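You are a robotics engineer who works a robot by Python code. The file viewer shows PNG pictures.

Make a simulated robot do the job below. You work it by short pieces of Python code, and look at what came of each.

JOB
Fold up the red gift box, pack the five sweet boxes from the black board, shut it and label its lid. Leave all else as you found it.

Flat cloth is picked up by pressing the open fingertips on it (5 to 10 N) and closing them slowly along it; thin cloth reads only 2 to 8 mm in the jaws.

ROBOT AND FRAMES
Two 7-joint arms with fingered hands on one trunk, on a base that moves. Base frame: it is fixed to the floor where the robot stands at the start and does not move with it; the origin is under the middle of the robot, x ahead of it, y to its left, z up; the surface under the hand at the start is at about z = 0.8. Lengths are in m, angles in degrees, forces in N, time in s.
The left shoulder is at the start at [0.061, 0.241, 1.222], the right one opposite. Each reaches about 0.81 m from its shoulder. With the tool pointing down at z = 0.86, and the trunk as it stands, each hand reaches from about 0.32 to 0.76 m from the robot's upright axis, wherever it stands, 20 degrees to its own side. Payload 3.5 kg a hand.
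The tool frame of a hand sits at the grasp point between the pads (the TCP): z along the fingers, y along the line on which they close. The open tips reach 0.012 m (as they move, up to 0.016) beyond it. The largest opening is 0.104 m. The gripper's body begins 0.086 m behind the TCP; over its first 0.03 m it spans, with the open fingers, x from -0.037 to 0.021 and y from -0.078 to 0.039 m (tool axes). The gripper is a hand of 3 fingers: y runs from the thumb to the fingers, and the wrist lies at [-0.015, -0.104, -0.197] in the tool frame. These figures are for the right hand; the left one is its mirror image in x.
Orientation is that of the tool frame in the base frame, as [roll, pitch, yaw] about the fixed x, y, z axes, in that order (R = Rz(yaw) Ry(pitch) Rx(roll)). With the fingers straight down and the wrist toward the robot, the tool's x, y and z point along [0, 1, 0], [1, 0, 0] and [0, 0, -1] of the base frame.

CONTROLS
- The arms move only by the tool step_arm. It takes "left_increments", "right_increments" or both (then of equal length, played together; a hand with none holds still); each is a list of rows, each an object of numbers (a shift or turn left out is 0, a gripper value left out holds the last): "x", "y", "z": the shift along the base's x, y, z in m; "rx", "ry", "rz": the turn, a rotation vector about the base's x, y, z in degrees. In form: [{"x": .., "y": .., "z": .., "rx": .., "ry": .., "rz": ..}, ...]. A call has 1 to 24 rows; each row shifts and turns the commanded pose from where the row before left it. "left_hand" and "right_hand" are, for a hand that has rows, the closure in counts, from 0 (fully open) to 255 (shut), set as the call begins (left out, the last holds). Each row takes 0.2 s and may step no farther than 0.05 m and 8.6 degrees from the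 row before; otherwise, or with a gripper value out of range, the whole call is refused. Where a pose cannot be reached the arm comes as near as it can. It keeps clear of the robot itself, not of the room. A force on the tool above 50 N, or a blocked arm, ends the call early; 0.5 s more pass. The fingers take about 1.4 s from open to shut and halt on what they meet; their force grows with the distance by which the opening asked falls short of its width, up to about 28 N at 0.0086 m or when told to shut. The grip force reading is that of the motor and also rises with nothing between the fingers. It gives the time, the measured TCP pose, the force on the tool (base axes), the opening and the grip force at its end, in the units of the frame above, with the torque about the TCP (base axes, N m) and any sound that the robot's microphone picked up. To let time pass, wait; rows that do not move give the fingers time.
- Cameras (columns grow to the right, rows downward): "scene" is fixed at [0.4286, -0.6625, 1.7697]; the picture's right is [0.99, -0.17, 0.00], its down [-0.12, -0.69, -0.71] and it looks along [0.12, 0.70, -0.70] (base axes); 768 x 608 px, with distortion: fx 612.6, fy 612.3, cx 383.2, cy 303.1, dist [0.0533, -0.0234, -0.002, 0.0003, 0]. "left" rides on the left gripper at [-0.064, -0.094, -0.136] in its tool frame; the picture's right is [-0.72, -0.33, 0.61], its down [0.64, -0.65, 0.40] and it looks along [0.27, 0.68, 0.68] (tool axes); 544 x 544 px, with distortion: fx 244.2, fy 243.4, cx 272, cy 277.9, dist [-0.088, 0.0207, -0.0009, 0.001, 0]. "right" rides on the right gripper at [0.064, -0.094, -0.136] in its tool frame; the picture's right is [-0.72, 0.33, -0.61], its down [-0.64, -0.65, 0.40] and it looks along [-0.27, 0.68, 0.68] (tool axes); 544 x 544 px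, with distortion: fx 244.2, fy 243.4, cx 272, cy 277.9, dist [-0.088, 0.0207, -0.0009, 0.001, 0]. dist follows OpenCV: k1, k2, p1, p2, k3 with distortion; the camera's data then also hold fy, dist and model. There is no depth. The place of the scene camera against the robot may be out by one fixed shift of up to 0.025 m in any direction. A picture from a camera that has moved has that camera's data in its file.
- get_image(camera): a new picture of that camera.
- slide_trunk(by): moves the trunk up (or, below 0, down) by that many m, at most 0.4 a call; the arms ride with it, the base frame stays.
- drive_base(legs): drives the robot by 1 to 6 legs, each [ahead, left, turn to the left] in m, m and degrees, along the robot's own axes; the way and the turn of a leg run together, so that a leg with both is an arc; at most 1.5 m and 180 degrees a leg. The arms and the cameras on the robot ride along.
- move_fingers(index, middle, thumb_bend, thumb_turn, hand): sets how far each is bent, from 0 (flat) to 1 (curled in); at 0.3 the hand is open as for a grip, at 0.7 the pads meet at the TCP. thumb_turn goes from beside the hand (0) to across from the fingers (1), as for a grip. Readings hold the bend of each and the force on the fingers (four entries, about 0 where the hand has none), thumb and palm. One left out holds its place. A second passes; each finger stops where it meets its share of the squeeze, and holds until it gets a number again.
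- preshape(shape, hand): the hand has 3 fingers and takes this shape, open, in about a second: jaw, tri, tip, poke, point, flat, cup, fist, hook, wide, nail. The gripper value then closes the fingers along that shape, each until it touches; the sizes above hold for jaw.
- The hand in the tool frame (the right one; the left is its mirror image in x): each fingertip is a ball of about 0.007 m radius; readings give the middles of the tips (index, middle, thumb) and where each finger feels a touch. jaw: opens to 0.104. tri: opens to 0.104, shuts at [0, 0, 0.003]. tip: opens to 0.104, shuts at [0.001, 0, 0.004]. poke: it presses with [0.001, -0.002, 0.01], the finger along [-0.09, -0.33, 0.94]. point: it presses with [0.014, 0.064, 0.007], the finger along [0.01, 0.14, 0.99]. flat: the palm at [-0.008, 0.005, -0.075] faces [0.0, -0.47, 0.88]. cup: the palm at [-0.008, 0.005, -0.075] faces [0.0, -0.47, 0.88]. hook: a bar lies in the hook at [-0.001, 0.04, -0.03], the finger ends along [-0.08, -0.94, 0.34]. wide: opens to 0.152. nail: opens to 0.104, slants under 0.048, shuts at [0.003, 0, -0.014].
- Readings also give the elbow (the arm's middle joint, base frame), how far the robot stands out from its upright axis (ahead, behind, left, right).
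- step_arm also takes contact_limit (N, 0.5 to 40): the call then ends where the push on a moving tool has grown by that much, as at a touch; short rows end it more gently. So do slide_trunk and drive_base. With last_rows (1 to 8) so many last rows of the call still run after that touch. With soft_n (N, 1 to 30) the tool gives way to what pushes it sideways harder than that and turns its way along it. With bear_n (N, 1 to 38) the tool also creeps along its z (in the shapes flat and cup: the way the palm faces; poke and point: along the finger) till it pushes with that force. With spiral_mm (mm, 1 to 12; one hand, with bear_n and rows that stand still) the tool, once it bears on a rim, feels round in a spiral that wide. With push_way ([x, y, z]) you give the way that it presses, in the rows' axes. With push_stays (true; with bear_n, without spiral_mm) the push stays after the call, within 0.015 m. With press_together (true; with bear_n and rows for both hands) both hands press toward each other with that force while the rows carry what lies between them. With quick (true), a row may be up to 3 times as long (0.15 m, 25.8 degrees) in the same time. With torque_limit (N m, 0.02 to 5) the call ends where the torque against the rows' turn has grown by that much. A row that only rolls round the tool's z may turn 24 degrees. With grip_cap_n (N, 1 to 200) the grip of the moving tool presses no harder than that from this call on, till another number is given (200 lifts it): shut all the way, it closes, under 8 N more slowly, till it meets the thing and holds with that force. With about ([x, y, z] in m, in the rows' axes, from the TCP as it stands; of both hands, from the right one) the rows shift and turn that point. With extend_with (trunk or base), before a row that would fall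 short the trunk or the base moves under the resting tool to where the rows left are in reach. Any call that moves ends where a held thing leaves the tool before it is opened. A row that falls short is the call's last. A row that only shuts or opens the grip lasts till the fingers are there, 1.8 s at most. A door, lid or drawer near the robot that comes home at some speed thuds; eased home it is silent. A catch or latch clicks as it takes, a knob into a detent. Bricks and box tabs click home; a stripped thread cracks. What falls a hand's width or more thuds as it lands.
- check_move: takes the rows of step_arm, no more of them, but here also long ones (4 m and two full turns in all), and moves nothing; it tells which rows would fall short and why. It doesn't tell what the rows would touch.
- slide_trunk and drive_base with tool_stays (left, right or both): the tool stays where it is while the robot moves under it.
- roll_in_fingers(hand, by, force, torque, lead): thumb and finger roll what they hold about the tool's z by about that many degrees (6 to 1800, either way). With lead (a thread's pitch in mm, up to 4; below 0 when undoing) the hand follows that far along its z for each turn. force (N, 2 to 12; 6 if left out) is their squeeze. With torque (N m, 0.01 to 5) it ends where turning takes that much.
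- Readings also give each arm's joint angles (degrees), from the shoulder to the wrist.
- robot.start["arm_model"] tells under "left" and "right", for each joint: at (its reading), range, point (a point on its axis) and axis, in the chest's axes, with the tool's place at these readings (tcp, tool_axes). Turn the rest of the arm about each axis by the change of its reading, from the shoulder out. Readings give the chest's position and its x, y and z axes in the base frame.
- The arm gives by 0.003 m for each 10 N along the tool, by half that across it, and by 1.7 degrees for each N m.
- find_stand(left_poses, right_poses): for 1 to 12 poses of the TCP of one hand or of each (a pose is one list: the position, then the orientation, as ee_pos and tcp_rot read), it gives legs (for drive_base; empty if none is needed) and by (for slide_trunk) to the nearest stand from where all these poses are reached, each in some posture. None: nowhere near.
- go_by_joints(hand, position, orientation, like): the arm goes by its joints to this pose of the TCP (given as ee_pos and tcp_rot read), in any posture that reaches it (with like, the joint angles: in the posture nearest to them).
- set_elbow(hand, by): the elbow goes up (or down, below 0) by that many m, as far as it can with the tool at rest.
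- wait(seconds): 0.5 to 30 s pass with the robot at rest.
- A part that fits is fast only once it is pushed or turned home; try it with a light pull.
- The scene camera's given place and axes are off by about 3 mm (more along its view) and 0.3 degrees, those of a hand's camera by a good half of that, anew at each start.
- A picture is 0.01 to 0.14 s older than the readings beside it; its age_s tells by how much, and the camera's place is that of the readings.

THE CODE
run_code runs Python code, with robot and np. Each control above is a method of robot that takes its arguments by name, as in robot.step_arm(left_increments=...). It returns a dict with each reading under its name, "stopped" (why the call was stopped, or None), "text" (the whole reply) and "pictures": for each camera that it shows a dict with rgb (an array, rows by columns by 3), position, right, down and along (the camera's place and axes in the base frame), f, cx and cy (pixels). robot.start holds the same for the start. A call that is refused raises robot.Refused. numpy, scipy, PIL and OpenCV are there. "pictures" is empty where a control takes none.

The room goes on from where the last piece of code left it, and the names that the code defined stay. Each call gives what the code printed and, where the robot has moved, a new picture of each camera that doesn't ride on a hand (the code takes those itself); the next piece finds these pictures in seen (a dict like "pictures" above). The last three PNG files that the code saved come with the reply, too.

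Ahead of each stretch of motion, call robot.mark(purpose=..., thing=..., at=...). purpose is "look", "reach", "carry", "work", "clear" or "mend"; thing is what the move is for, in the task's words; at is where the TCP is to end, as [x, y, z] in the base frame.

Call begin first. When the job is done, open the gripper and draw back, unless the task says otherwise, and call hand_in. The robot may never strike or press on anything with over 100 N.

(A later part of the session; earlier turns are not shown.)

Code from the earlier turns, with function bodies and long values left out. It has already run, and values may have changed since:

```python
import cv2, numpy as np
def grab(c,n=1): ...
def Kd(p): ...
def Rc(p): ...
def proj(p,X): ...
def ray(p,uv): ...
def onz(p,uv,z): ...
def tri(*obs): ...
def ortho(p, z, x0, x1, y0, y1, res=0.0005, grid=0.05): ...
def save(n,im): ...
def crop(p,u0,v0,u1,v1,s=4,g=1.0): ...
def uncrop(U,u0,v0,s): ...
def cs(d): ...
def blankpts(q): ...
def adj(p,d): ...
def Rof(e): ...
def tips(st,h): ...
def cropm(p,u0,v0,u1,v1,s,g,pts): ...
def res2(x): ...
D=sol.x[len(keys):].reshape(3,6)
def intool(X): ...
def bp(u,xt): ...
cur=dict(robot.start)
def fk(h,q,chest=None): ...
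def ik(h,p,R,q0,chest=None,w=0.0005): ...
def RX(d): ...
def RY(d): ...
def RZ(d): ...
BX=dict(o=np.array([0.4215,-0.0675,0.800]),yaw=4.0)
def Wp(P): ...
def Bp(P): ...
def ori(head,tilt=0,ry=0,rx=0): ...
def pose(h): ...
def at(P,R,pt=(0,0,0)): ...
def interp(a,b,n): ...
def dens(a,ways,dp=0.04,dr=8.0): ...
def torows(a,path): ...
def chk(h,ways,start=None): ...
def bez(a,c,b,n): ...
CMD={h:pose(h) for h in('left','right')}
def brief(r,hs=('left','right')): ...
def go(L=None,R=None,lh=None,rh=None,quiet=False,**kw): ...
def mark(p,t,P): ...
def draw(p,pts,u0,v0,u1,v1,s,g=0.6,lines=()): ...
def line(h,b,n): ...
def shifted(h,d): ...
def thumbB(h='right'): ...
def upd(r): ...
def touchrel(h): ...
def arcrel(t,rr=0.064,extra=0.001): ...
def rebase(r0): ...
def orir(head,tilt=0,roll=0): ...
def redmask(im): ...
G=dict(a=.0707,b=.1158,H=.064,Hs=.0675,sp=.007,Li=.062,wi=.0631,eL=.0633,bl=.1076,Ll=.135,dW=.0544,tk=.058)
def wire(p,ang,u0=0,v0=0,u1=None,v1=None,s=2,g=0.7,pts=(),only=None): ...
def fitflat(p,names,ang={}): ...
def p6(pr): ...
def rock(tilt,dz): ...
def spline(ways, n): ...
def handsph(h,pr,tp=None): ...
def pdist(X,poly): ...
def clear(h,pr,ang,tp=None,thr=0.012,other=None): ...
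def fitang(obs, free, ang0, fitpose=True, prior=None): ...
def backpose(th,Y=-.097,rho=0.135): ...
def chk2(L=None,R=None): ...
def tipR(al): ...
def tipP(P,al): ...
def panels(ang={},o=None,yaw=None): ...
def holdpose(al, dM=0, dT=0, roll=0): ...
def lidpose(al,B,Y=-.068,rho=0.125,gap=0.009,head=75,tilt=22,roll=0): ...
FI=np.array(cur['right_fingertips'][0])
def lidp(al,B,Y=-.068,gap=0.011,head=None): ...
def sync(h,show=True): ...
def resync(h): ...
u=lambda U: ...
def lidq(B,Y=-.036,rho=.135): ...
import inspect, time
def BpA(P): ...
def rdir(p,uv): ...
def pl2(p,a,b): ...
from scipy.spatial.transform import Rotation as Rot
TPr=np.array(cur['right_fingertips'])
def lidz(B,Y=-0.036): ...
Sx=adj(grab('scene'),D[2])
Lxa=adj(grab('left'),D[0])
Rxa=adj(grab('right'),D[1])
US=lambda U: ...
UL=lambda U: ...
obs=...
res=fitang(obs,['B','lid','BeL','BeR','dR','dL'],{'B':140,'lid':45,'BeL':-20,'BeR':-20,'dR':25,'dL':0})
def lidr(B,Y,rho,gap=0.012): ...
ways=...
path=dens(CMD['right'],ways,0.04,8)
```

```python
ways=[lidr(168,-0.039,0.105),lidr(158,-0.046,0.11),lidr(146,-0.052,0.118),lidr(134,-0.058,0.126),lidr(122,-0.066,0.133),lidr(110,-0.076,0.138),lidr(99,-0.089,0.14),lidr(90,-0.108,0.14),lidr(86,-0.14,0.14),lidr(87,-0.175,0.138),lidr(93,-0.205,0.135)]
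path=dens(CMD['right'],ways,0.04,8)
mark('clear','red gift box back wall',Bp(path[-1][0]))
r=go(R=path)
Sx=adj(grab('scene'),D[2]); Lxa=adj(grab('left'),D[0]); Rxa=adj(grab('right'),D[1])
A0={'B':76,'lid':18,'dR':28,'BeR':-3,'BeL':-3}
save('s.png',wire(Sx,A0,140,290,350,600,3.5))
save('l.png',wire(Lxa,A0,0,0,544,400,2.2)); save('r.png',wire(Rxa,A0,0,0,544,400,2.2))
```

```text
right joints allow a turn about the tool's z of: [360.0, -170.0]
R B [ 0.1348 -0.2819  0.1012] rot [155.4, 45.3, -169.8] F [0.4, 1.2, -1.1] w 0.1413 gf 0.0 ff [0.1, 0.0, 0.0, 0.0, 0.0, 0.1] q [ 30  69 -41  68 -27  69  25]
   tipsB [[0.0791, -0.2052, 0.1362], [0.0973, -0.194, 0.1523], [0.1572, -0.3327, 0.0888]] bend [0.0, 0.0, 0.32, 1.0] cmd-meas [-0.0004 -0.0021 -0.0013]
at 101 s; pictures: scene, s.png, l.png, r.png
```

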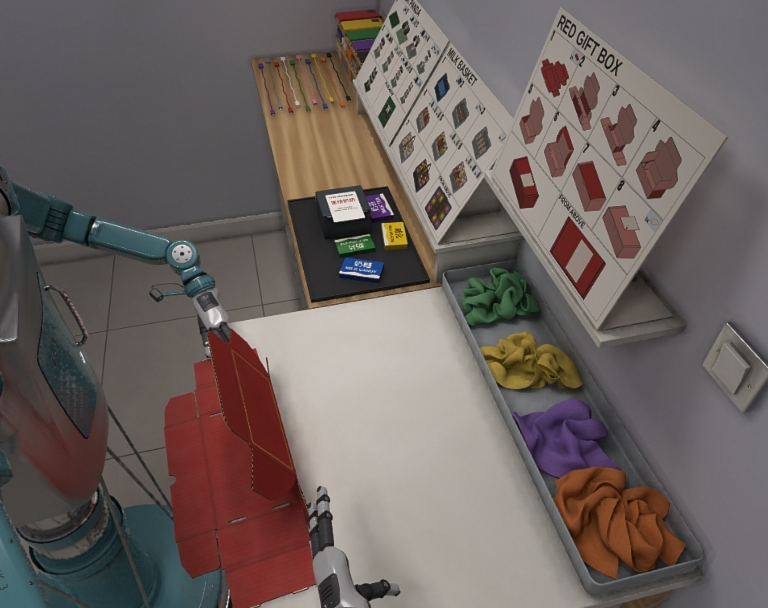

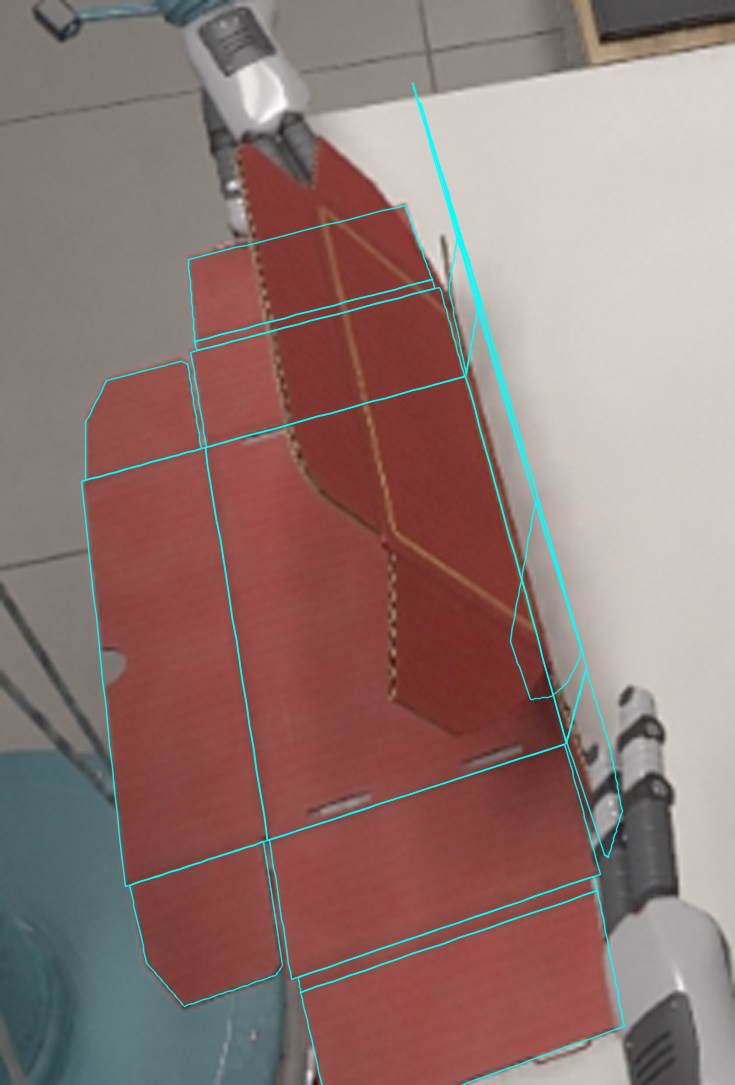

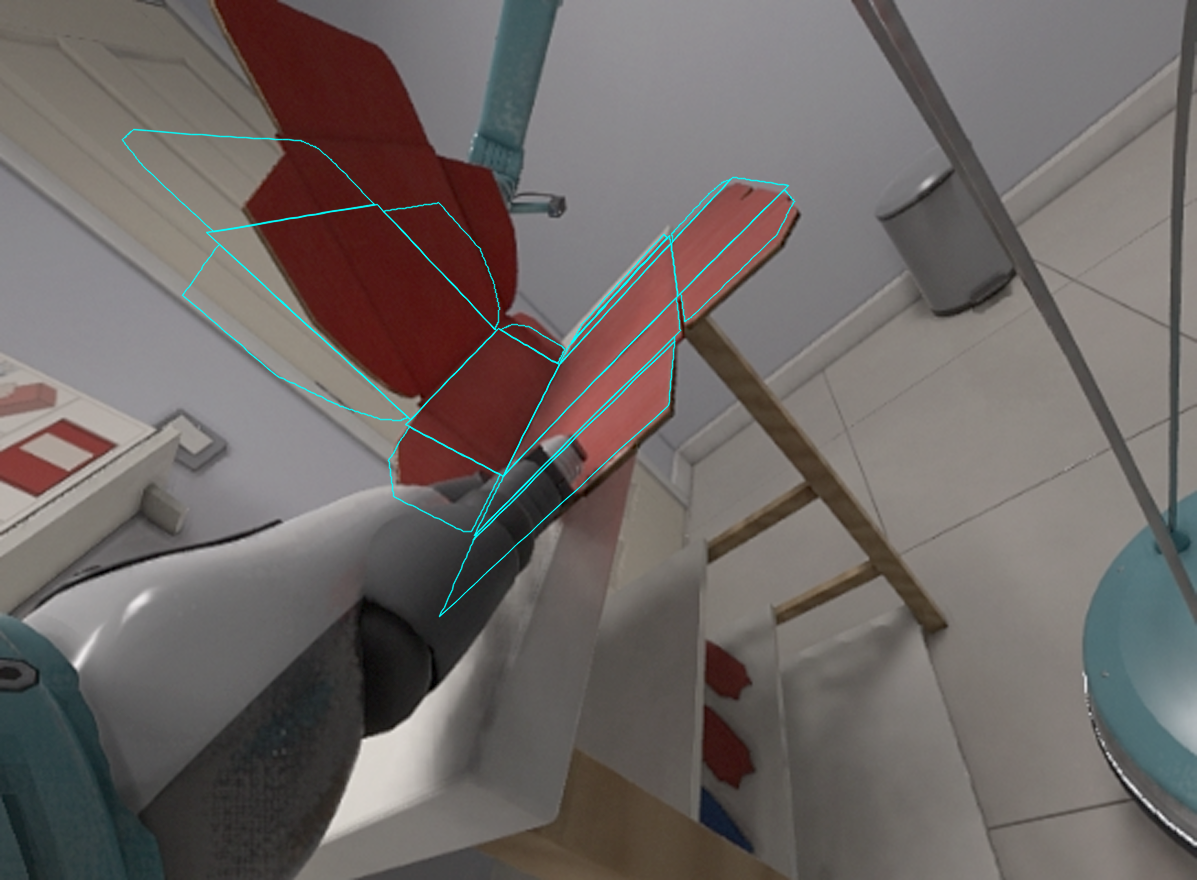

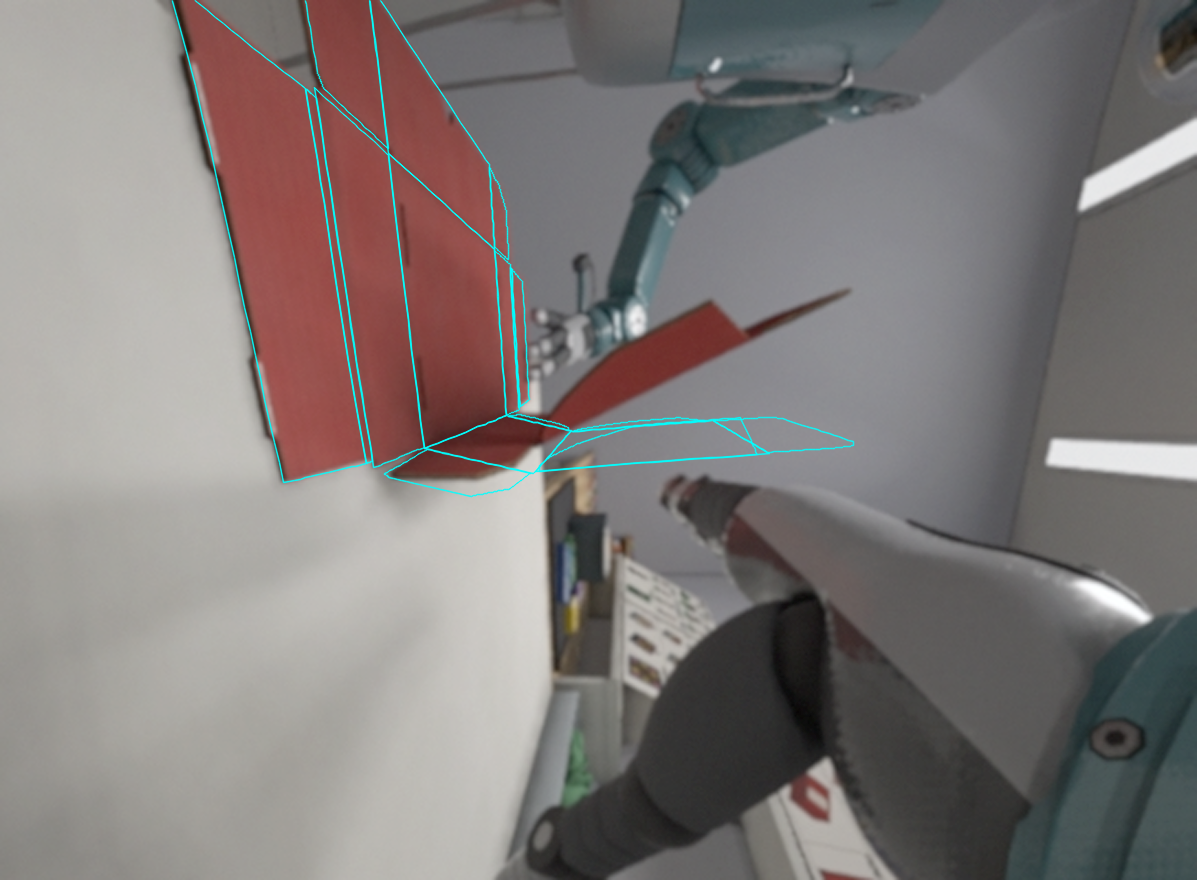

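```python
US=lambda U: uncrop(U,140,290,3.5); UW=lambda U: (U[0]/2.2,U[1]/2.2)
obs=[(Sx,'lid',2,US((384,545))),(Sx,'dR',5,US((391,700))),(Sx,'dR',4,US((458,737))),(Sx,'lid',1,US((305,187))),(Sx,'dL',5,US((320,138))),(Sx,'BeL',3,US((443,236))),
(Sx,'F',1,US((83,482))),(Sx,'F',2,US((126,886))),(Sx,'FeR',3,US((184,1005))),(Sx,'iR',1,US((622,1027))),(Sx,'iL',2,US((189,259))),
(Rxa,'lid',2,UW((748,337))),(Rxa,'dR',5,UW((712,300))),(Rxa,'B',2,UW((541,443))),(Rxa,'B',3,UW((424,448))),(Rxa,'iR',1,UW((282,482))),(Rxa,'BeR',3,UW((478,478))),(Rxa,'BeR',2,UW((388,473))),(Rxa,'tuck',4,UW((851,290))),
(Lxa,'lid',1,UW((276,135))),(Lxa,'dL',5,UW((245,208))),(Lxa,'B',1,UW((420,404))),(Lxa,'lid',2,UW((430,148))),(Lxa,'dR',5,UW((489,169)))]
res=fitang(obs,['B','lid','BeL','BeR','dR','dL','tuck'],{'B':90,'lid':28,'BeL':-5,'BeR':-5,'dR':25,'dL':0,'tuck':0})
A1={k:float(v) for k,v in res[0].items()}
print(A1)
save('r.png',wire(Rxa,A1,0,0,544,400,2.2))
```

```text
{'B': 88.5, 'lid': 27.3, 'BeL': -4.3, 'BeR': -3.6, 'dR': 27.4, 'dL': 1.0, 'tuck': -1.6} [ 0.2944 -0.0398  0.8005] 9.29 res [1.6 0.9 0.5 0.2 0.5 0.7 0.4 0.3 0.3 0.5 0.1 5.1 1.9 3.1 0.4 0.2 2.6 1.
 2.  2.6 2.5 2.8 1.7 1.1]
{'B': 88.45769238449772, 'lid': 27.27325737098241, 'BeL': -4.257894149911331, 'BeR': -3.5923436700711404, 'dR': 27.351518178848824, 'dL': 1.0153445946286017, 'tuck': -1.5523950987676836}
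at 101 s; pictures: r.png
```

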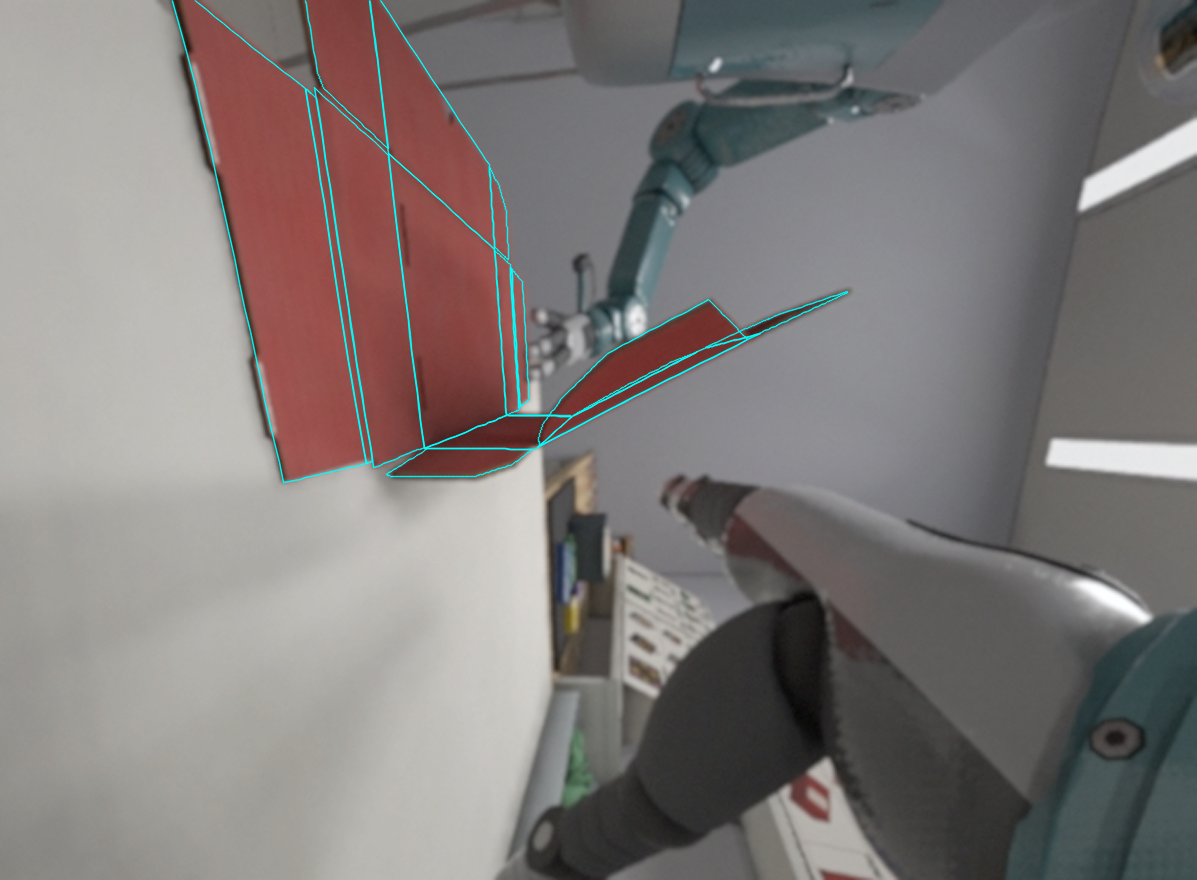

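```python
BX['o']=np.array([0.2944,-0.0398,0.8005]); BX['yaw']=9.3
def Rb(R): return RZ(-BX['yaw'])@R
def rotB(axis,deg):
    a=RZ(BX['yaw'])@np.array(axis,float); return Rot.from_rotvec(a/np.linalg.norm(a)*np.radians(deg)).as_matrix()
WL=np.array([[-0.006,0.083,-0.015],[0.011,0.083,-0.013],[0,-0.084,-0.015]])
def hold_w(lean,X=0.003,Y=0.088,z=0.009,head=-90,tilt=0):
    R=rotB((0,1,0),lean)@ori(head,tilt)
    return at((X,Y,z),R,(0,0,-0.0148))
print(np.round(Rb(ori(-90,0)),2))
for lean in (-30,-22,-15,-8,0,8):
    pr=hold_w(lean)
    print(lean,np.round([Bp(pr[0]+pr[1]@t) for t in WL],3).tolist(),clear('left',pr,A1,tp=WL,thr=0.01))
pr=hold_w(0)
for B,ld in ((80,24),(72,22),(66,20),(60,20),(100,-15),(110,-30),(120,-45)):
    a=dict(A1); a.update(B=B,lid=ld); print(B,ld,clear('left',pr,a,tp=WL,thr=0.02))
resync('left')
for lean in (-25,0):
    print(chk2(L=[ (CMD['left'][0]+np.array([0,0,0.05]),CMD['left'][1]), hold_w(lean)]))
```

```text
[[ 1.  0.  0.]
 [ 0. -1.  0.]
 [ 0.  0. -1.]]
-30 [[-0.002, 0.005, 0.006], [0.013, 0.005, 0.013], [0.003, 0.172, 0.009]] {'idx-base': -3, 'mid-base': 4, 'thb-oL': -1, 'thb-sL': 5, 'idx-table': -1, 'mid-table': 6, 'thb-table': 1}
-22 [[-0.003, 0.005, 0.007], [0.014, 0.005, 0.011], [0.003, 0.172, 0.009]] {'idx-base': -2, 'mid-base': 2, 'thb-oL': -1, 'thb-sL': 5, 'idx-table': 0, 'mid-table': 4, 'thb-table': 1}
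-15 [[-0.003, 0.005, 0.008], [0.014, 0.005, 0.01], [0.003, 0.172, 0.009]] {'idx-base': -1, 'mid-base': 1, 'flange-dL': 0, 'thb-oL': -1, 'thb-sL': 5, 'idx-table': 1, 'mid-table': 3, 'thb-table': 1}
-8 [[-0.003, 0.005, 0.008], [0.014, 0.005, 0.009], [0.003, 0.172, 0.009]] {'idx-base': -1, 'mid-base': 0, 'palm-dL': 8, 'flange-dL': -18, 'thb-oL': -1, 'thb-sL': 5, 'idx-table': 1, 'mid-table': 2, 'thb-table': 1}
0 [[-0.003, 0.005, 0.009], [0.014, 0.005, 0.007], [0.003, 0.172, 0.009]] {'idx-base': 0, 'mid-base': -2, 'palm-lid': 2, 'flange-lid': 8, 'palm-dL': -5, 'flange-dL': -35, 'thb-oL': -1, 'thb-sL': 5, 'idx-table': 2, 'mid-table': 0, 'thb-table': 1}
8 [[-0.003, 0.005, 0.01], [0.014, 0.005, 0.006], [0.003, 0.172, 0.009]] {'idx-base': 1, 'mid-base': -3, 'palm-lid': -8, 'flange-lid': 6, 'palm-dL': -16, 'flange-dL': -40, 'thb-oL': -1, 'thb-sL': 5, 'idx-table': 3, 'mid-table': -1, 'thb-table': 1}
80 24 {'idx-base': 0, 'mid-base': -2, 'palm-dL': 18, 'flange-dL': -10, 'thb-oL': -1, 'thb-sL': 5, 'thb-iL': 11, 'idx-table': 2, 'mid-table': 0, 'thb-table': 1}
72 22 {'idx-base': 0, 'mid-base': -2, 'flange-dL': 17, 'thb-oL': -1, 'thb-sL': 5, 'thb-iL': 11, 'idx-table': 2, 'mid-table': 0, 'thb-table': 1}
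66 20 {'idx-base': 0, 'mid-base': -2, 'thb-oL': -1, 'thb-sL': 5, 'thb-iL': 11, 'idx-table': 2, 'mid-table': 0, 'thb-table': 1}
60 20 {'idx-base': 0, 'mid-base': -2, 'thb-oL': -1, 'thb-sL': 5, 'thb-iL': 11, 'idx-table': 2, 'mid-table': 0, 'thb-table': 1}
100 -15 {'idx-base': 0, 'mid-base': -2, 'palm-lid': 17, 'palm-dL': 15, 'flange-dL': 2, 'thb-oL': -1, 'thb-sL': 5, 'thb-iL': 11, 'idx-table': 2, 'mid-table': 0, 'thb-table': 1}
110 -30 {'idx-base': 0, 'mid-base': -2, 'palm-B': 18, 'palm-lid': 11, 'palm-dL': 9, 'flange-dL': 0, 'thb-oL': -1, 'thb-sL': 5, 'thb-iL': 11, 'idx-table': 2, 'mid-table': 0, 'thb-table': 1}
120 -45 {'idx-base': 0, 'mid-base': -2, 'midP-B': 12, 'mid-B': 13, 'palm-B': 16, 'midP-lid': 12, 'mid-lid': 13, 'palm-lid': 5, 'palm-dL': 5, 'flange-dL': 0, 'thb-oL': -1, 'thb-sL': 5, 'thb-iL': 11, 'idx-table': 2, 'mid-table': 0, 'thb-table': 1}
every row is in reach
left fingertips at the last pose, as now bent (base frame): [[0.284, -0.048, 0.812], [0.309, -0.054, 0.817], [0.243, -0.016, 0.822]]
every row is in reach
left fingertips at the last pose, as now bent (base frame): [[0.286, -0.048, 0.818], [0.31, -0.054, 0.812], [0.252, -0.015, 0.842]]
at 101 s; pictures: scene
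```

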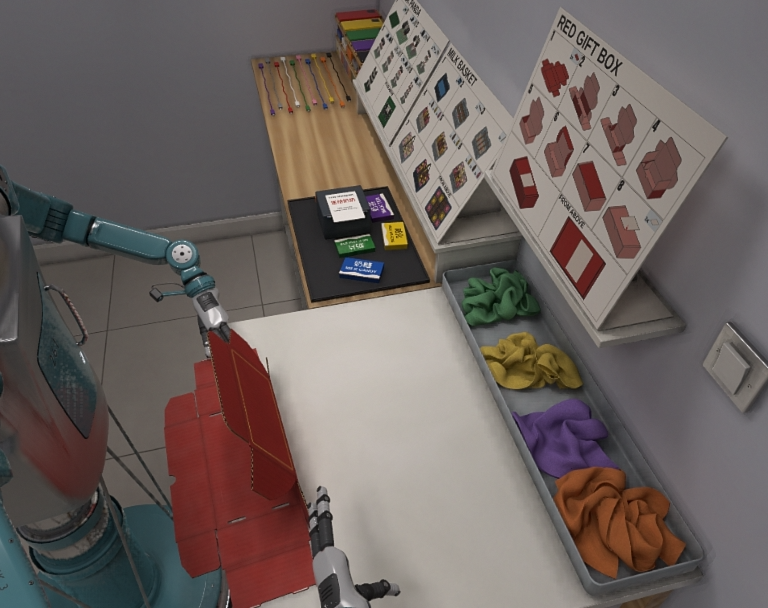

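```python
am=robot.start['arm_model']
print({h:[j['range'] for j in am[h]['joints']] if isinstance(am[h],dict) and 'joints' in am[h] else am[h] for h in ('right',)})
q0=np.array(cur['right_joint angles'])
t=time.time(); o=ik('right',*CMD['right'],q0); print(o,time.time()-t)
t=time.time(); c=clear('right',CMD['right'],A1,tp=TPr,thr=0.05); print(c,time.time()-t)
for a in ((90,0,0),(90,20,0),(90,0,30),(90,0,-30)):
    R=orir(*a); print(a,'f',np.round(Rb(R)@np.array([0,0.766,0.643]),2),'toolx',np.round(Rb(R)[:,0],2),'toolz',np.round(Rb(R)[:,2],2))
R=CMD['right'][1]; print('now f',np.round(Rb(R)@np.array([0,0.766,0.643]),2),np.round(Rb(R),2))
hs=handsph('right',CMD['right'],TPr); print(type(hs), {k:(type(v),np.shape(v[0]) if isinstance(v,tuple) else np.shape(v)) for k,v in hs.items()} if isinstance(hs,dict) else [np.shape(x) for x in hs])
```

```text
{'right': {'at': [9.54, 39.37, 3.36, 141.48, 34.52, -100.0, 28.34], 'range': [[-66.0, 170.0], [-23.0, 147.0], [-147.0, 147.0], [2.0, 144.0], [-164.0, 164.0], [-115.0, 115.0], [-172.0, 172.0]], 'point': [[0.02, -0.1735, 0.0], [0.02, -0.2405, 0.0], [0.0316, -0.2979, -0.069], [0.0867, -0.4331, -0.2241], [0.1564, -0.4038, -0.1689], [0.2527, -0.3152, -0.0321], [0.2906, -0.3152, -0.072]], 'axis': [[0.0, -1.0, 0.0], [-0.9862, 0.0, -0.1657], [0.1281, -0.6343, -0.7624], [-0.1627, -0.7717, 0.6148], [0.5091, 0.4681, 0.7223], [0.3448, -0.8798, 0.3271], [0.6882, 0.0, -0.7255]], 'slides': [False, False, False, False, False, False, False], 'tcp': [0.3788, -0.3001, -0.2163], 'tool_axes': [[-0.0005, 1.0, -0.0005], [0.9936, 0.0006, 0.113], [0.113, -0.0004, -0.9936]]}}
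(array([ 29.2511457 ,  69.71508724, -41.11001152,  69.29944172,
       -26.32277761,  68.28653394,  24.55600043]), np.float64(2.3449817550970146e-08), np.float64(9.636370697354276e-06)) 0.09459590911865234
{} 0.033536672592163086
(90, 0, 0) f [ 0.    0.77 -0.64] toolx [-1.  0.  0.] toolz [ 0.  0. -1.]
(90, 20, 0) f [ 0.    0.94 -0.34] toolx [-1.  0.  0.] toolz [ 0.    0.34 -0.94]
(90, 0, 30) f [-0.32  0.77 -0.56] toolx [-0.87  0.    0.5 ] toolz [-0.5   0.   -0.87]
(90, 0, -30) f [ 0.32  0.77 -0.56] toolx [-0.87  0.   -0.5 ] toolz [ 0.5  -0.   -0.87]
now f [ 0.18  0.96 -0.2 ] [[-0.7  -0.3   0.64]
 [-0.01  0.91  0.41]
 [-0.71  0.28 -0.64]]
<class 'tuple'> [(46,), (46, 3), (46,)]
at 101 s; pictures: none, as the robot has not moved
```

```python
fT=np.array([0,0.766,0.643]); nT=np.array([0,-0.643,0.766])
R00=np.array([fT,[1,0,0],-nT])
def rX(a): return Rot.from_rotvec([np.radians(a),0,0]).as_matrix()
def rY(a): return Rot.from_rotvec([0,np.radians(a),0]).as_matrix()
def rZ(a): return Rot.from_rotvec([0,0,np.radians(a)]).as_matrix()
def fo(head,slope,roll=0): return rZ(BX['yaw']+head)@rY(slope)@rX(roll)@R00
def unfo(R):
    M=rZ(-BX['yaw'])@R@R00.T; return np.round(Rot.from_matrix(M).as_euler('ZYX',degrees=True),1)
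print(unfo(CMD['right'][1]))
def prep(ang):
    out={}
    for k,V in panels(ang).items():
        n=np.zeros(3)
        for i in range(1,len(V)-1): n+=np.cross(V[i]-V[0],V[i+1]-V[0])
        n/=np.linalg.norm(n); E=np.roll(V,-1,0)-V
        out[k]=(V,E,(E**2).sum(1),n,np.cross(n,E))
    return out
def pd(C,pp):
    V,E,E2,n,M=pp; d=C[:,None,:]-V[None]
    ins=((d*M[None]).sum(2)>=0).all(1)
    t=np.clip((d*E[None]).sum(2)/E2[None],0,1)
    de=np.linalg.norm(d-t[...,None]*E[None],axis=2).min(1)
    return np.where(ins,np.abs(d[:,0]@n),de)
_sc={}
def sph(h,pr,tp):
    key=(h,np.round(tp,4).tobytes())
    if key not in _sc:
        nm,C,r=handsph(h,(np.zeros(3),np.eye(3)),tp); _sc[key]=(np.array(nm),np.array(C),np.array(r))
    nm,C,r=_sc[key]; return nm,pr[0]+C@pr[1].T,r
def tabled(C):
    ex=(0.2568-0.0668*C[:,1]-C[:,0])*0.998; dz=C[:,2]-0.8005
    ex=np.maximum(ex,np.maximum(C[:,1]-0.33,-0.43-C[:,1]))
    return np.where((ex>0)&(dz>0),np.hypot(ex,dz),np.maximum(ex,dz))
def clr(h,pr,PP,tp,other=None,thr=0.012,skip=()):
    nm,C,r=sph(h,pr,tp); out={}
    L={k:pd(C,pp)-r-0.0008 for k,pp in PP.items()}; L['table']=tabled(C)-r
    if other is not None: L['HAND']=(np.linalg.norm(C[:,None]-other[1][None],axis=2)-other[2][None]).min(1)-r
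    for k,d in L.items():
        for i in np.where(d<thr)[0]:
            key=nm[i]+'-'+k
            if key in skip: continue
            out[key]=min(out.get(key,999),int(round(d[i]*1000)))
    return out
def fkJ(h,q):
    m=am[h]; R=np.eye(3); t=np.zeros(3); P=[];A=[]
    for i in range(7):
        a=R@np.array(m['axis'][i]); p=R@np.array(m['point'][i])+t; P.append(p);A.append(a)
        Ri=Rot.from_rotvec(a*np.radians(q[i]-m['at'][i])).as_matrix(); R=Ri@R; t=Ri@(t-p)+p
    return R@np.array(m['tcp'])+t,R@np.array(m['tool_axes']).T,np.array(P),np.array(A)
def chestT(): return np.array(cur['chest position']),np.array(cur['chest axes']).T
def ik2(h,pr,q0,n=30,ch=None):
    c,Rc=ch or chestT(); p=Rc.T@(pr[0]-c); R=Rc.T@pr[1]; q=np.array(q0,float); rg=np.array(am[h]['range']); lo,hi=rg[:,0]+2,rg[:,1]-2
    for it in range(n):
        pp,RR,P,A=fkJ(h,q); e=np.r_[p-pp,0.3*Rot.from_matrix(R@RR.T).as_rotvec()]
        if np.linalg.norm(e)<3e-4: break
        J=np.vstack([np.cross(A,pp-P).T,0.3*A.T]); 
        w=np.ones(7)
        for _ in range(2):
            dq=np.degrees(w*(J.T@np.linalg.solve((J*w)@J.T+1e-4*np.eye(6),e)))
            w=np.where(((q>=hi)&(dq>0))|((q<=lo)&(dq<0)),0,w)
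        dq*=min(1,20/np.abs(dq).max()); q=np.clip(q+dq,lo,hi)
    return q,np.linalg.norm(e),c+Rc@P[3],c+Rc@P[5]
q,e,el,wr=ik2('right',pose('right'),cur['right_joint angles']); print(np.round(q),e,el,cur['right_elbow'],wr)
def wallpt(side,ang,v,Y,gap=0.0085):
    s=1 if side=='B' else -1; a=np.radians(ang)
    return np.array([s*(G['a']+v*np.cos(a)+gap*np.sin(a)),Y,0.0012+v*np.sin(a)-gap*np.cos(a)])
FIr=np.array([0.0142,0.0998,-0.0287]); FMr=np.array([-0.0111,0.1058,-0.0197]); TPr=np.array([FIr,FMr,[0,-0.053,0.003]])
HL=hold_w(-4); oth=sph('left',HL,WL)
S=[(75,22),(100,-12),(120,-45)]; PPs=[prep(dict(A1,B=b,lid=l)) for b,l in S]
best=[]
for hd in (95,105,115,125):
  for sl in (20,30,40,50):
    for ro in (0,20,40,60):
      for sg in (1,-1):
        if ro==0 and sg<0: continue
        R=fo(hd,sl,ro*sg); m=99; worst=''
        for (b,l),PP in zip(S,PPs):
            pr=at(wallpt('B',b,0.048,-0.07),R,FIr); c=clr('right',pr,PP,TPr,oth,0.02,skip=('idx-B',))
            for k,v in c.items():
                if v<m: m=v;worst=k+str(b)
        q,e,_,_=ik2('right',pr,cur['right_joint angles'])
        if e<0.002: best.append((m,hd,sl,ro*sg,worst,np.round(q).astype(int).tolist()))
best.sort(reverse=True)
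for b in best[:14]: print(b)
```

```text
[ 79.3  11.3 -46.4]
[ 30.  69. -41.  69. -26.  69.  25.] 6.1058460439426235e-06 [ 0.1617913  -0.47736132  1.11610249] [0.1624, -0.4769, 1.117] [ 0.41980754 -0.4852631   1.00799562]
(7, 125, 40, 20, 'idx-lid75', [64, 39, -72, 59, -75, 90, 89])
(7, 125, 40, -20, 'idx-lid75', [62, 40, -67, 65, -75, 83, 55])
(7, 125, 40, -40, 'mid-B75', [60, 42, -64, 69, -74, 80, 38])
(7, 125, 30, -40, 'mid-B75', [59, 36, -62, 53, -66, 87, 28])
(7, 115, 30, -40, 'idx-lid75', [54, 44, -60, 65, -64, 78, 36])
(7, 105, 20, -60, 'mid-B75', [43, 47, -51, 66, -52, 72, 14])
(6, 125, 40, 0, 'thb-table75', [63, 39, -70, 61, -75, 86, 72])
(6, 115, 40, -20, 'idx-lid75', [59, 47, -67, 74, -73, 75, 64])
(5, 125, 50, 40, 'idx-lid75', [64, 44, -71, 72, -82, 91, 119])
(5, 125, 50, 20, 'idx-lid75', [64, 43, -71, 73, -84, 87, 101])
(5, 125, 50, 0, 'idx-lid75', [65, 44, -71, 75, -84, 83, 83])
(5, 125, 50, -20, 'idx-lid75', [64, 44, -69, 78, -83, 79, 66])
(5, 125, 50, -40, 'idx-lid75', [62, 45, -67, 81, -83, 77, 48])
(5, 125, 40, 40, 'mid-B120', [63, 39, -72, 58, -74, 94, 107])
at 101 s; pictures: none, as the robot has not moved
```

```python
resync('left'); resync('right')
TLf=np.array(cur['left_fingertips'])
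pL,RL=CMD['left']
Lend=hold_w(-22,z=0.036)
w1=(pL+np.array([0,0,0.028]),RL)
mid=interp(w1,Lend,2)[0]; mid=(mid[0]+np.array([0,0,0.008])+rZ(BX['yaw'])@np.array([-0.012,0,0]),mid[1])
Lp=[(pL+np.array([0,0,0.015]),RL),w1]+spline([w1,mid,Lend],7)
PP1=prep(A1)
for pr in Lp: print('L',np.round(Bp(pr[0]+pr[1]@TLf[0]),3),clr('left',pr,PP1,TLf,thr=0.015))
print(clr('left',Lend,PP1,WL,thr=0.02))
Rw=fo(112,30,-35)
Rend=at(wallpt('B',66,0.048,-0.07,0.014),Rw,FIr)
midR=at((0.118,-0.15,0.085),interp(CMD['right'],Rend,2)[0][1],FIr)
Rp=spline([CMD['right'],midR,Rend],9)
for pr in Rp: print('R',np.round(Bp(pr[0]+pr[1]@FIr),3),clr('right',pr,PP1,TPr,thr=0.015))
print(clr('right',Rend,prep(dict(A1,B=74,lid=22)),TPr,thr=0.02))
print(len(Lp),len(Rp),chk2(L=Lp,R=Rp))
for rows in (torows(CMD['left'],Lp),torows(CMD['right'],Rp)):
    print([ (round(np.linalg.norm([r['x'],r['y'],r['z']]),3),round(np.linalg.norm([r['rx'],r['ry'],r['rz']]),1)) for r in rows])
```

```text
L [0.01  0.223 0.006] {'idxP-iL': 12, 'idx-iL': -3, 'midP-iL': 14, 'mid-iL': -4, 'thb-iL': 6, 'idxP-table': 12, 'idx-table': -1, 'midP-table': 14, 'mid-table': -2}
L [0.01  0.223 0.019] {'idx-iL': 10, 'mid-iL': 9, 'idx-table': 12, 'mid-table': 11}
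L [0.004 0.198 0.025] {}
L [-0.004  0.165  0.031] {}
L [-0.011  0.126  0.037] {}
L [-0.016  0.086  0.04 ] {}
L [-0.017  0.048  0.041] {}
L [-0.015  0.016  0.041] {}
L [-0.012 -0.008  0.04 ] {'flange-dL': 14}
{'flange-dL': 14}
R [ 0.086 -0.197  0.128] {}
R [ 0.099 -0.187  0.117] {}
R [ 0.11  -0.174  0.104] {}
R [ 0.117 -0.158  0.091] {}
R [ 0.118 -0.139  0.078] {}
R [ 0.117 -0.12   0.065] {}
R [ 0.114 -0.101  0.055] {'thb-table': 13}
R [ 0.109 -0.084  0.046] {'thb-table': 5}
R [ 0.103 -0.07   0.039] {'thb-table': 0}
{'idx-B': 13, 'idx-lid': 18, 'thb-table': 0}
9 9 every row is in reach
left fingertips at the last pose, as now bent (base frame): [[0.284, -0.048, 0.84], [0.309, -0.054, 0.843], [0.244, -0.016, 0.852]]
right fingertips at the last pose, as now bent (base frame): [[0.411, -0.092, 0.838], [0.419, -0.068, 0.845], [0.55, -0.159, 0.813]]
[(np.float64(0.015), np.float64(0.0)), (np.float64(0.013), np.float64(0.0)), (np.float64(0.024), np.float64(3.0)), (np.float64(0.033), np.float64(4.2)), (np.float64(0.038), np.float64(4.9)), (np.float64(0.039), np.float64(5.2)), (np.float64(0.038), np.float64(5.0)), (np.float64(0.033), np.float64(4.3)), (np.float64(0.024), np.float64(3.1))]
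[(np.float64(0.017), np.float64(2.8)), (np.float64(0.022), np.float64(3.7)), (np.float64(0.025), np.float64(4.4)), (np.float64(0.025), np.float64(4.8)), (np.float64(0.025), np.float64(4.8)), (np.float64(0.026), np.float64(4.6)), (np.float64(0.025), np.float64(4.2)), (np.float64(0.022), np.float64(3.6)), (np.float64(0.018), np.float64(2.7))]
at 101 s; pictures: scene
```

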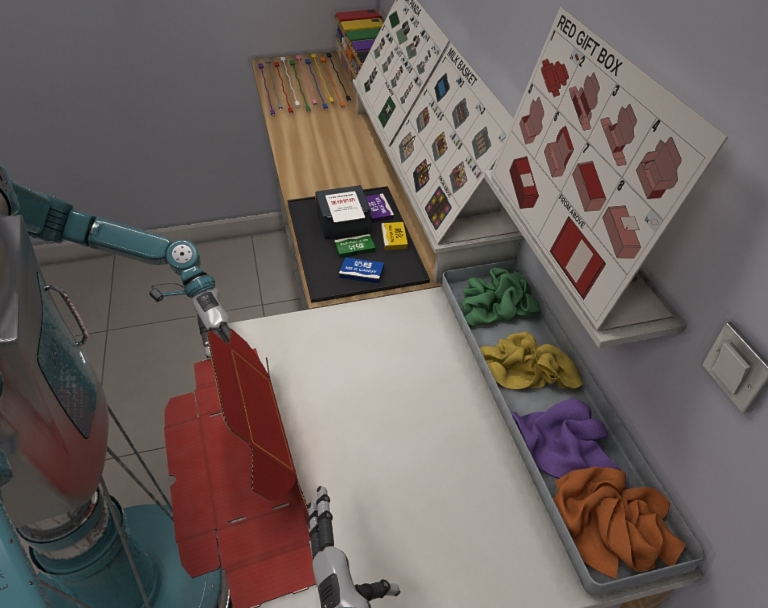

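```python
Rw=fo(112,36,-36)
Rend=at((0.106,-0.07,0.047),Rw,FIr)
midR=at((0.118,-0.15,0.088),interp(CMD['right'],Rend,2)[0][1],FIr)
Rp=spline([CMD['right'],midR,Rend],9)
print(clr('right',Rend,prep(dict(A1,B=74,lid=22)),TPr,thr=0.02))
t=chk2(L=Lp,R=Rp); print(t)
assert t.startswith('every')
mark('reach','red gift box floor',Bp(Lend[0]))
r=go(L=Lp,R=Rp,quiet=True)
upd(robot.preshape(shape='wide',hand='left')); brief(cur)
Sx=adj(grab('scene'),D[2])
save('s.png',wire(Sx,A1,140,270,380,600,3.2))
```

```text
{'idx-B': 14, 'idx-lid': 16}
every row is in reach
left fingertips at the last pose, as now bent (base frame): [[0.284, -0.048, 0.84], [0.309, -0.054, 0.843], [0.244, -0.016, 0.852]]
right fingertips at the last pose, as now bent (base frame): [[0.414, -0.091, 0.846], [0.421, -0.067, 0.851], [0.555, -0.159, 0.836]]
L B [0.0088 0.0919 0.026 ] rot [-177.8, -21.7, 9.0] F [0.4, -0.5, -0.7] w 0.1269 gf 0.0 ff [0.0, 0.0, 0.0, 0.0, 0.1, 0.1] q [ 28  19 -58 115  30 -68 -34]
   tipsB [[-0.001, 0.0091, 0.0343], [0.015, 0.0084, 0.039], [-0.0039, 0.1657, 0.0326]] bend [0.13, 0.16, 0.04, 0.77] cmd-meas [ 0.0004 -0.0039 -0.0037]
R B [ 0.1944 -0.124   0.0317] rot [-178.5, 28.5, -125.9] F [-0.6, -0.9, -0.3] w 0.142 gf 0.1 ff [0.0, 0.0, 0.0, 0.1, 0.1, 0.0] q [ 62  38 -65  53 -68  78  40]
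   tipsB [[0.1086, -0.0703, 0.0455], [0.1205, -0.0473, 0.0514], [0.2379, -0.1604, 0.0354]] bend [0.0, 0.0, 0.32, 1.0] cmd-meas [ 0.0002  0.0004 -0.0002]
at 105 s; pictures: scene, s.png
```

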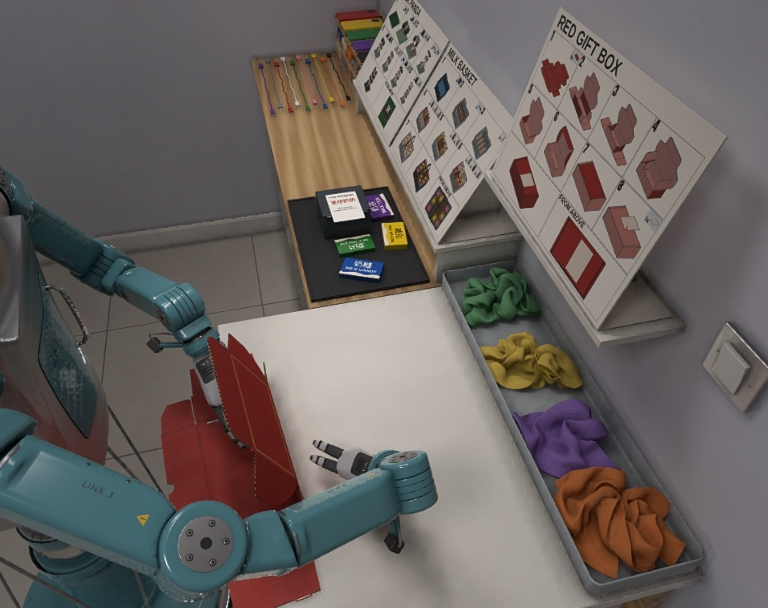

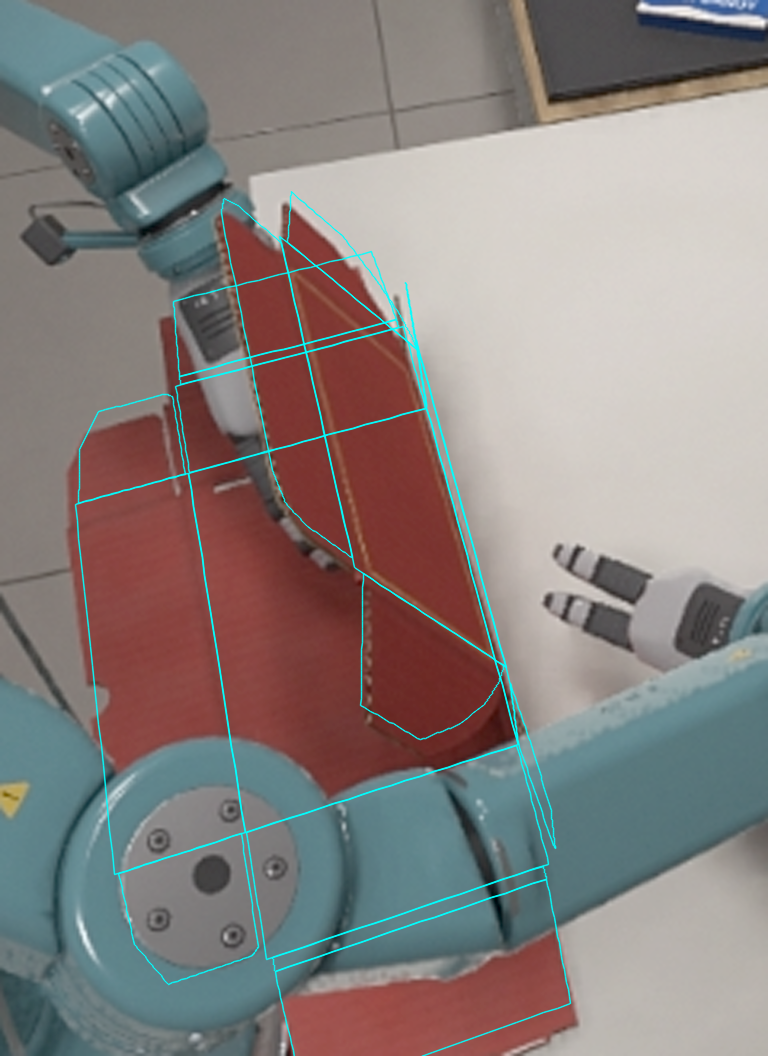

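```python
Lxa=adj(grab('left'),D[0]); Rxa=adj(grab('right'),D[1])
save('s.png',crop(Sx,150,320,340,608,4,0.7))
save('l.png',wire(Lxa,A1,0,0,544,544,2)); save('r.png',wire(Rxa,A1,0,0,544,544,2))
sync('left')
```

```text
left true cmd - my cmd (mm) [[-0.5, 0.6, -0.9], [-0.4, 1.6, 0.2], [2.2, 10.4, 12.3]] true cmd - measured [[-1.0, -3.0, -1.8], [-0.8, -1.9, -0.5], [3.2, 6.9, 5.9]]
at 105 s; pictures: scene, s.png, l.png, r.png
```

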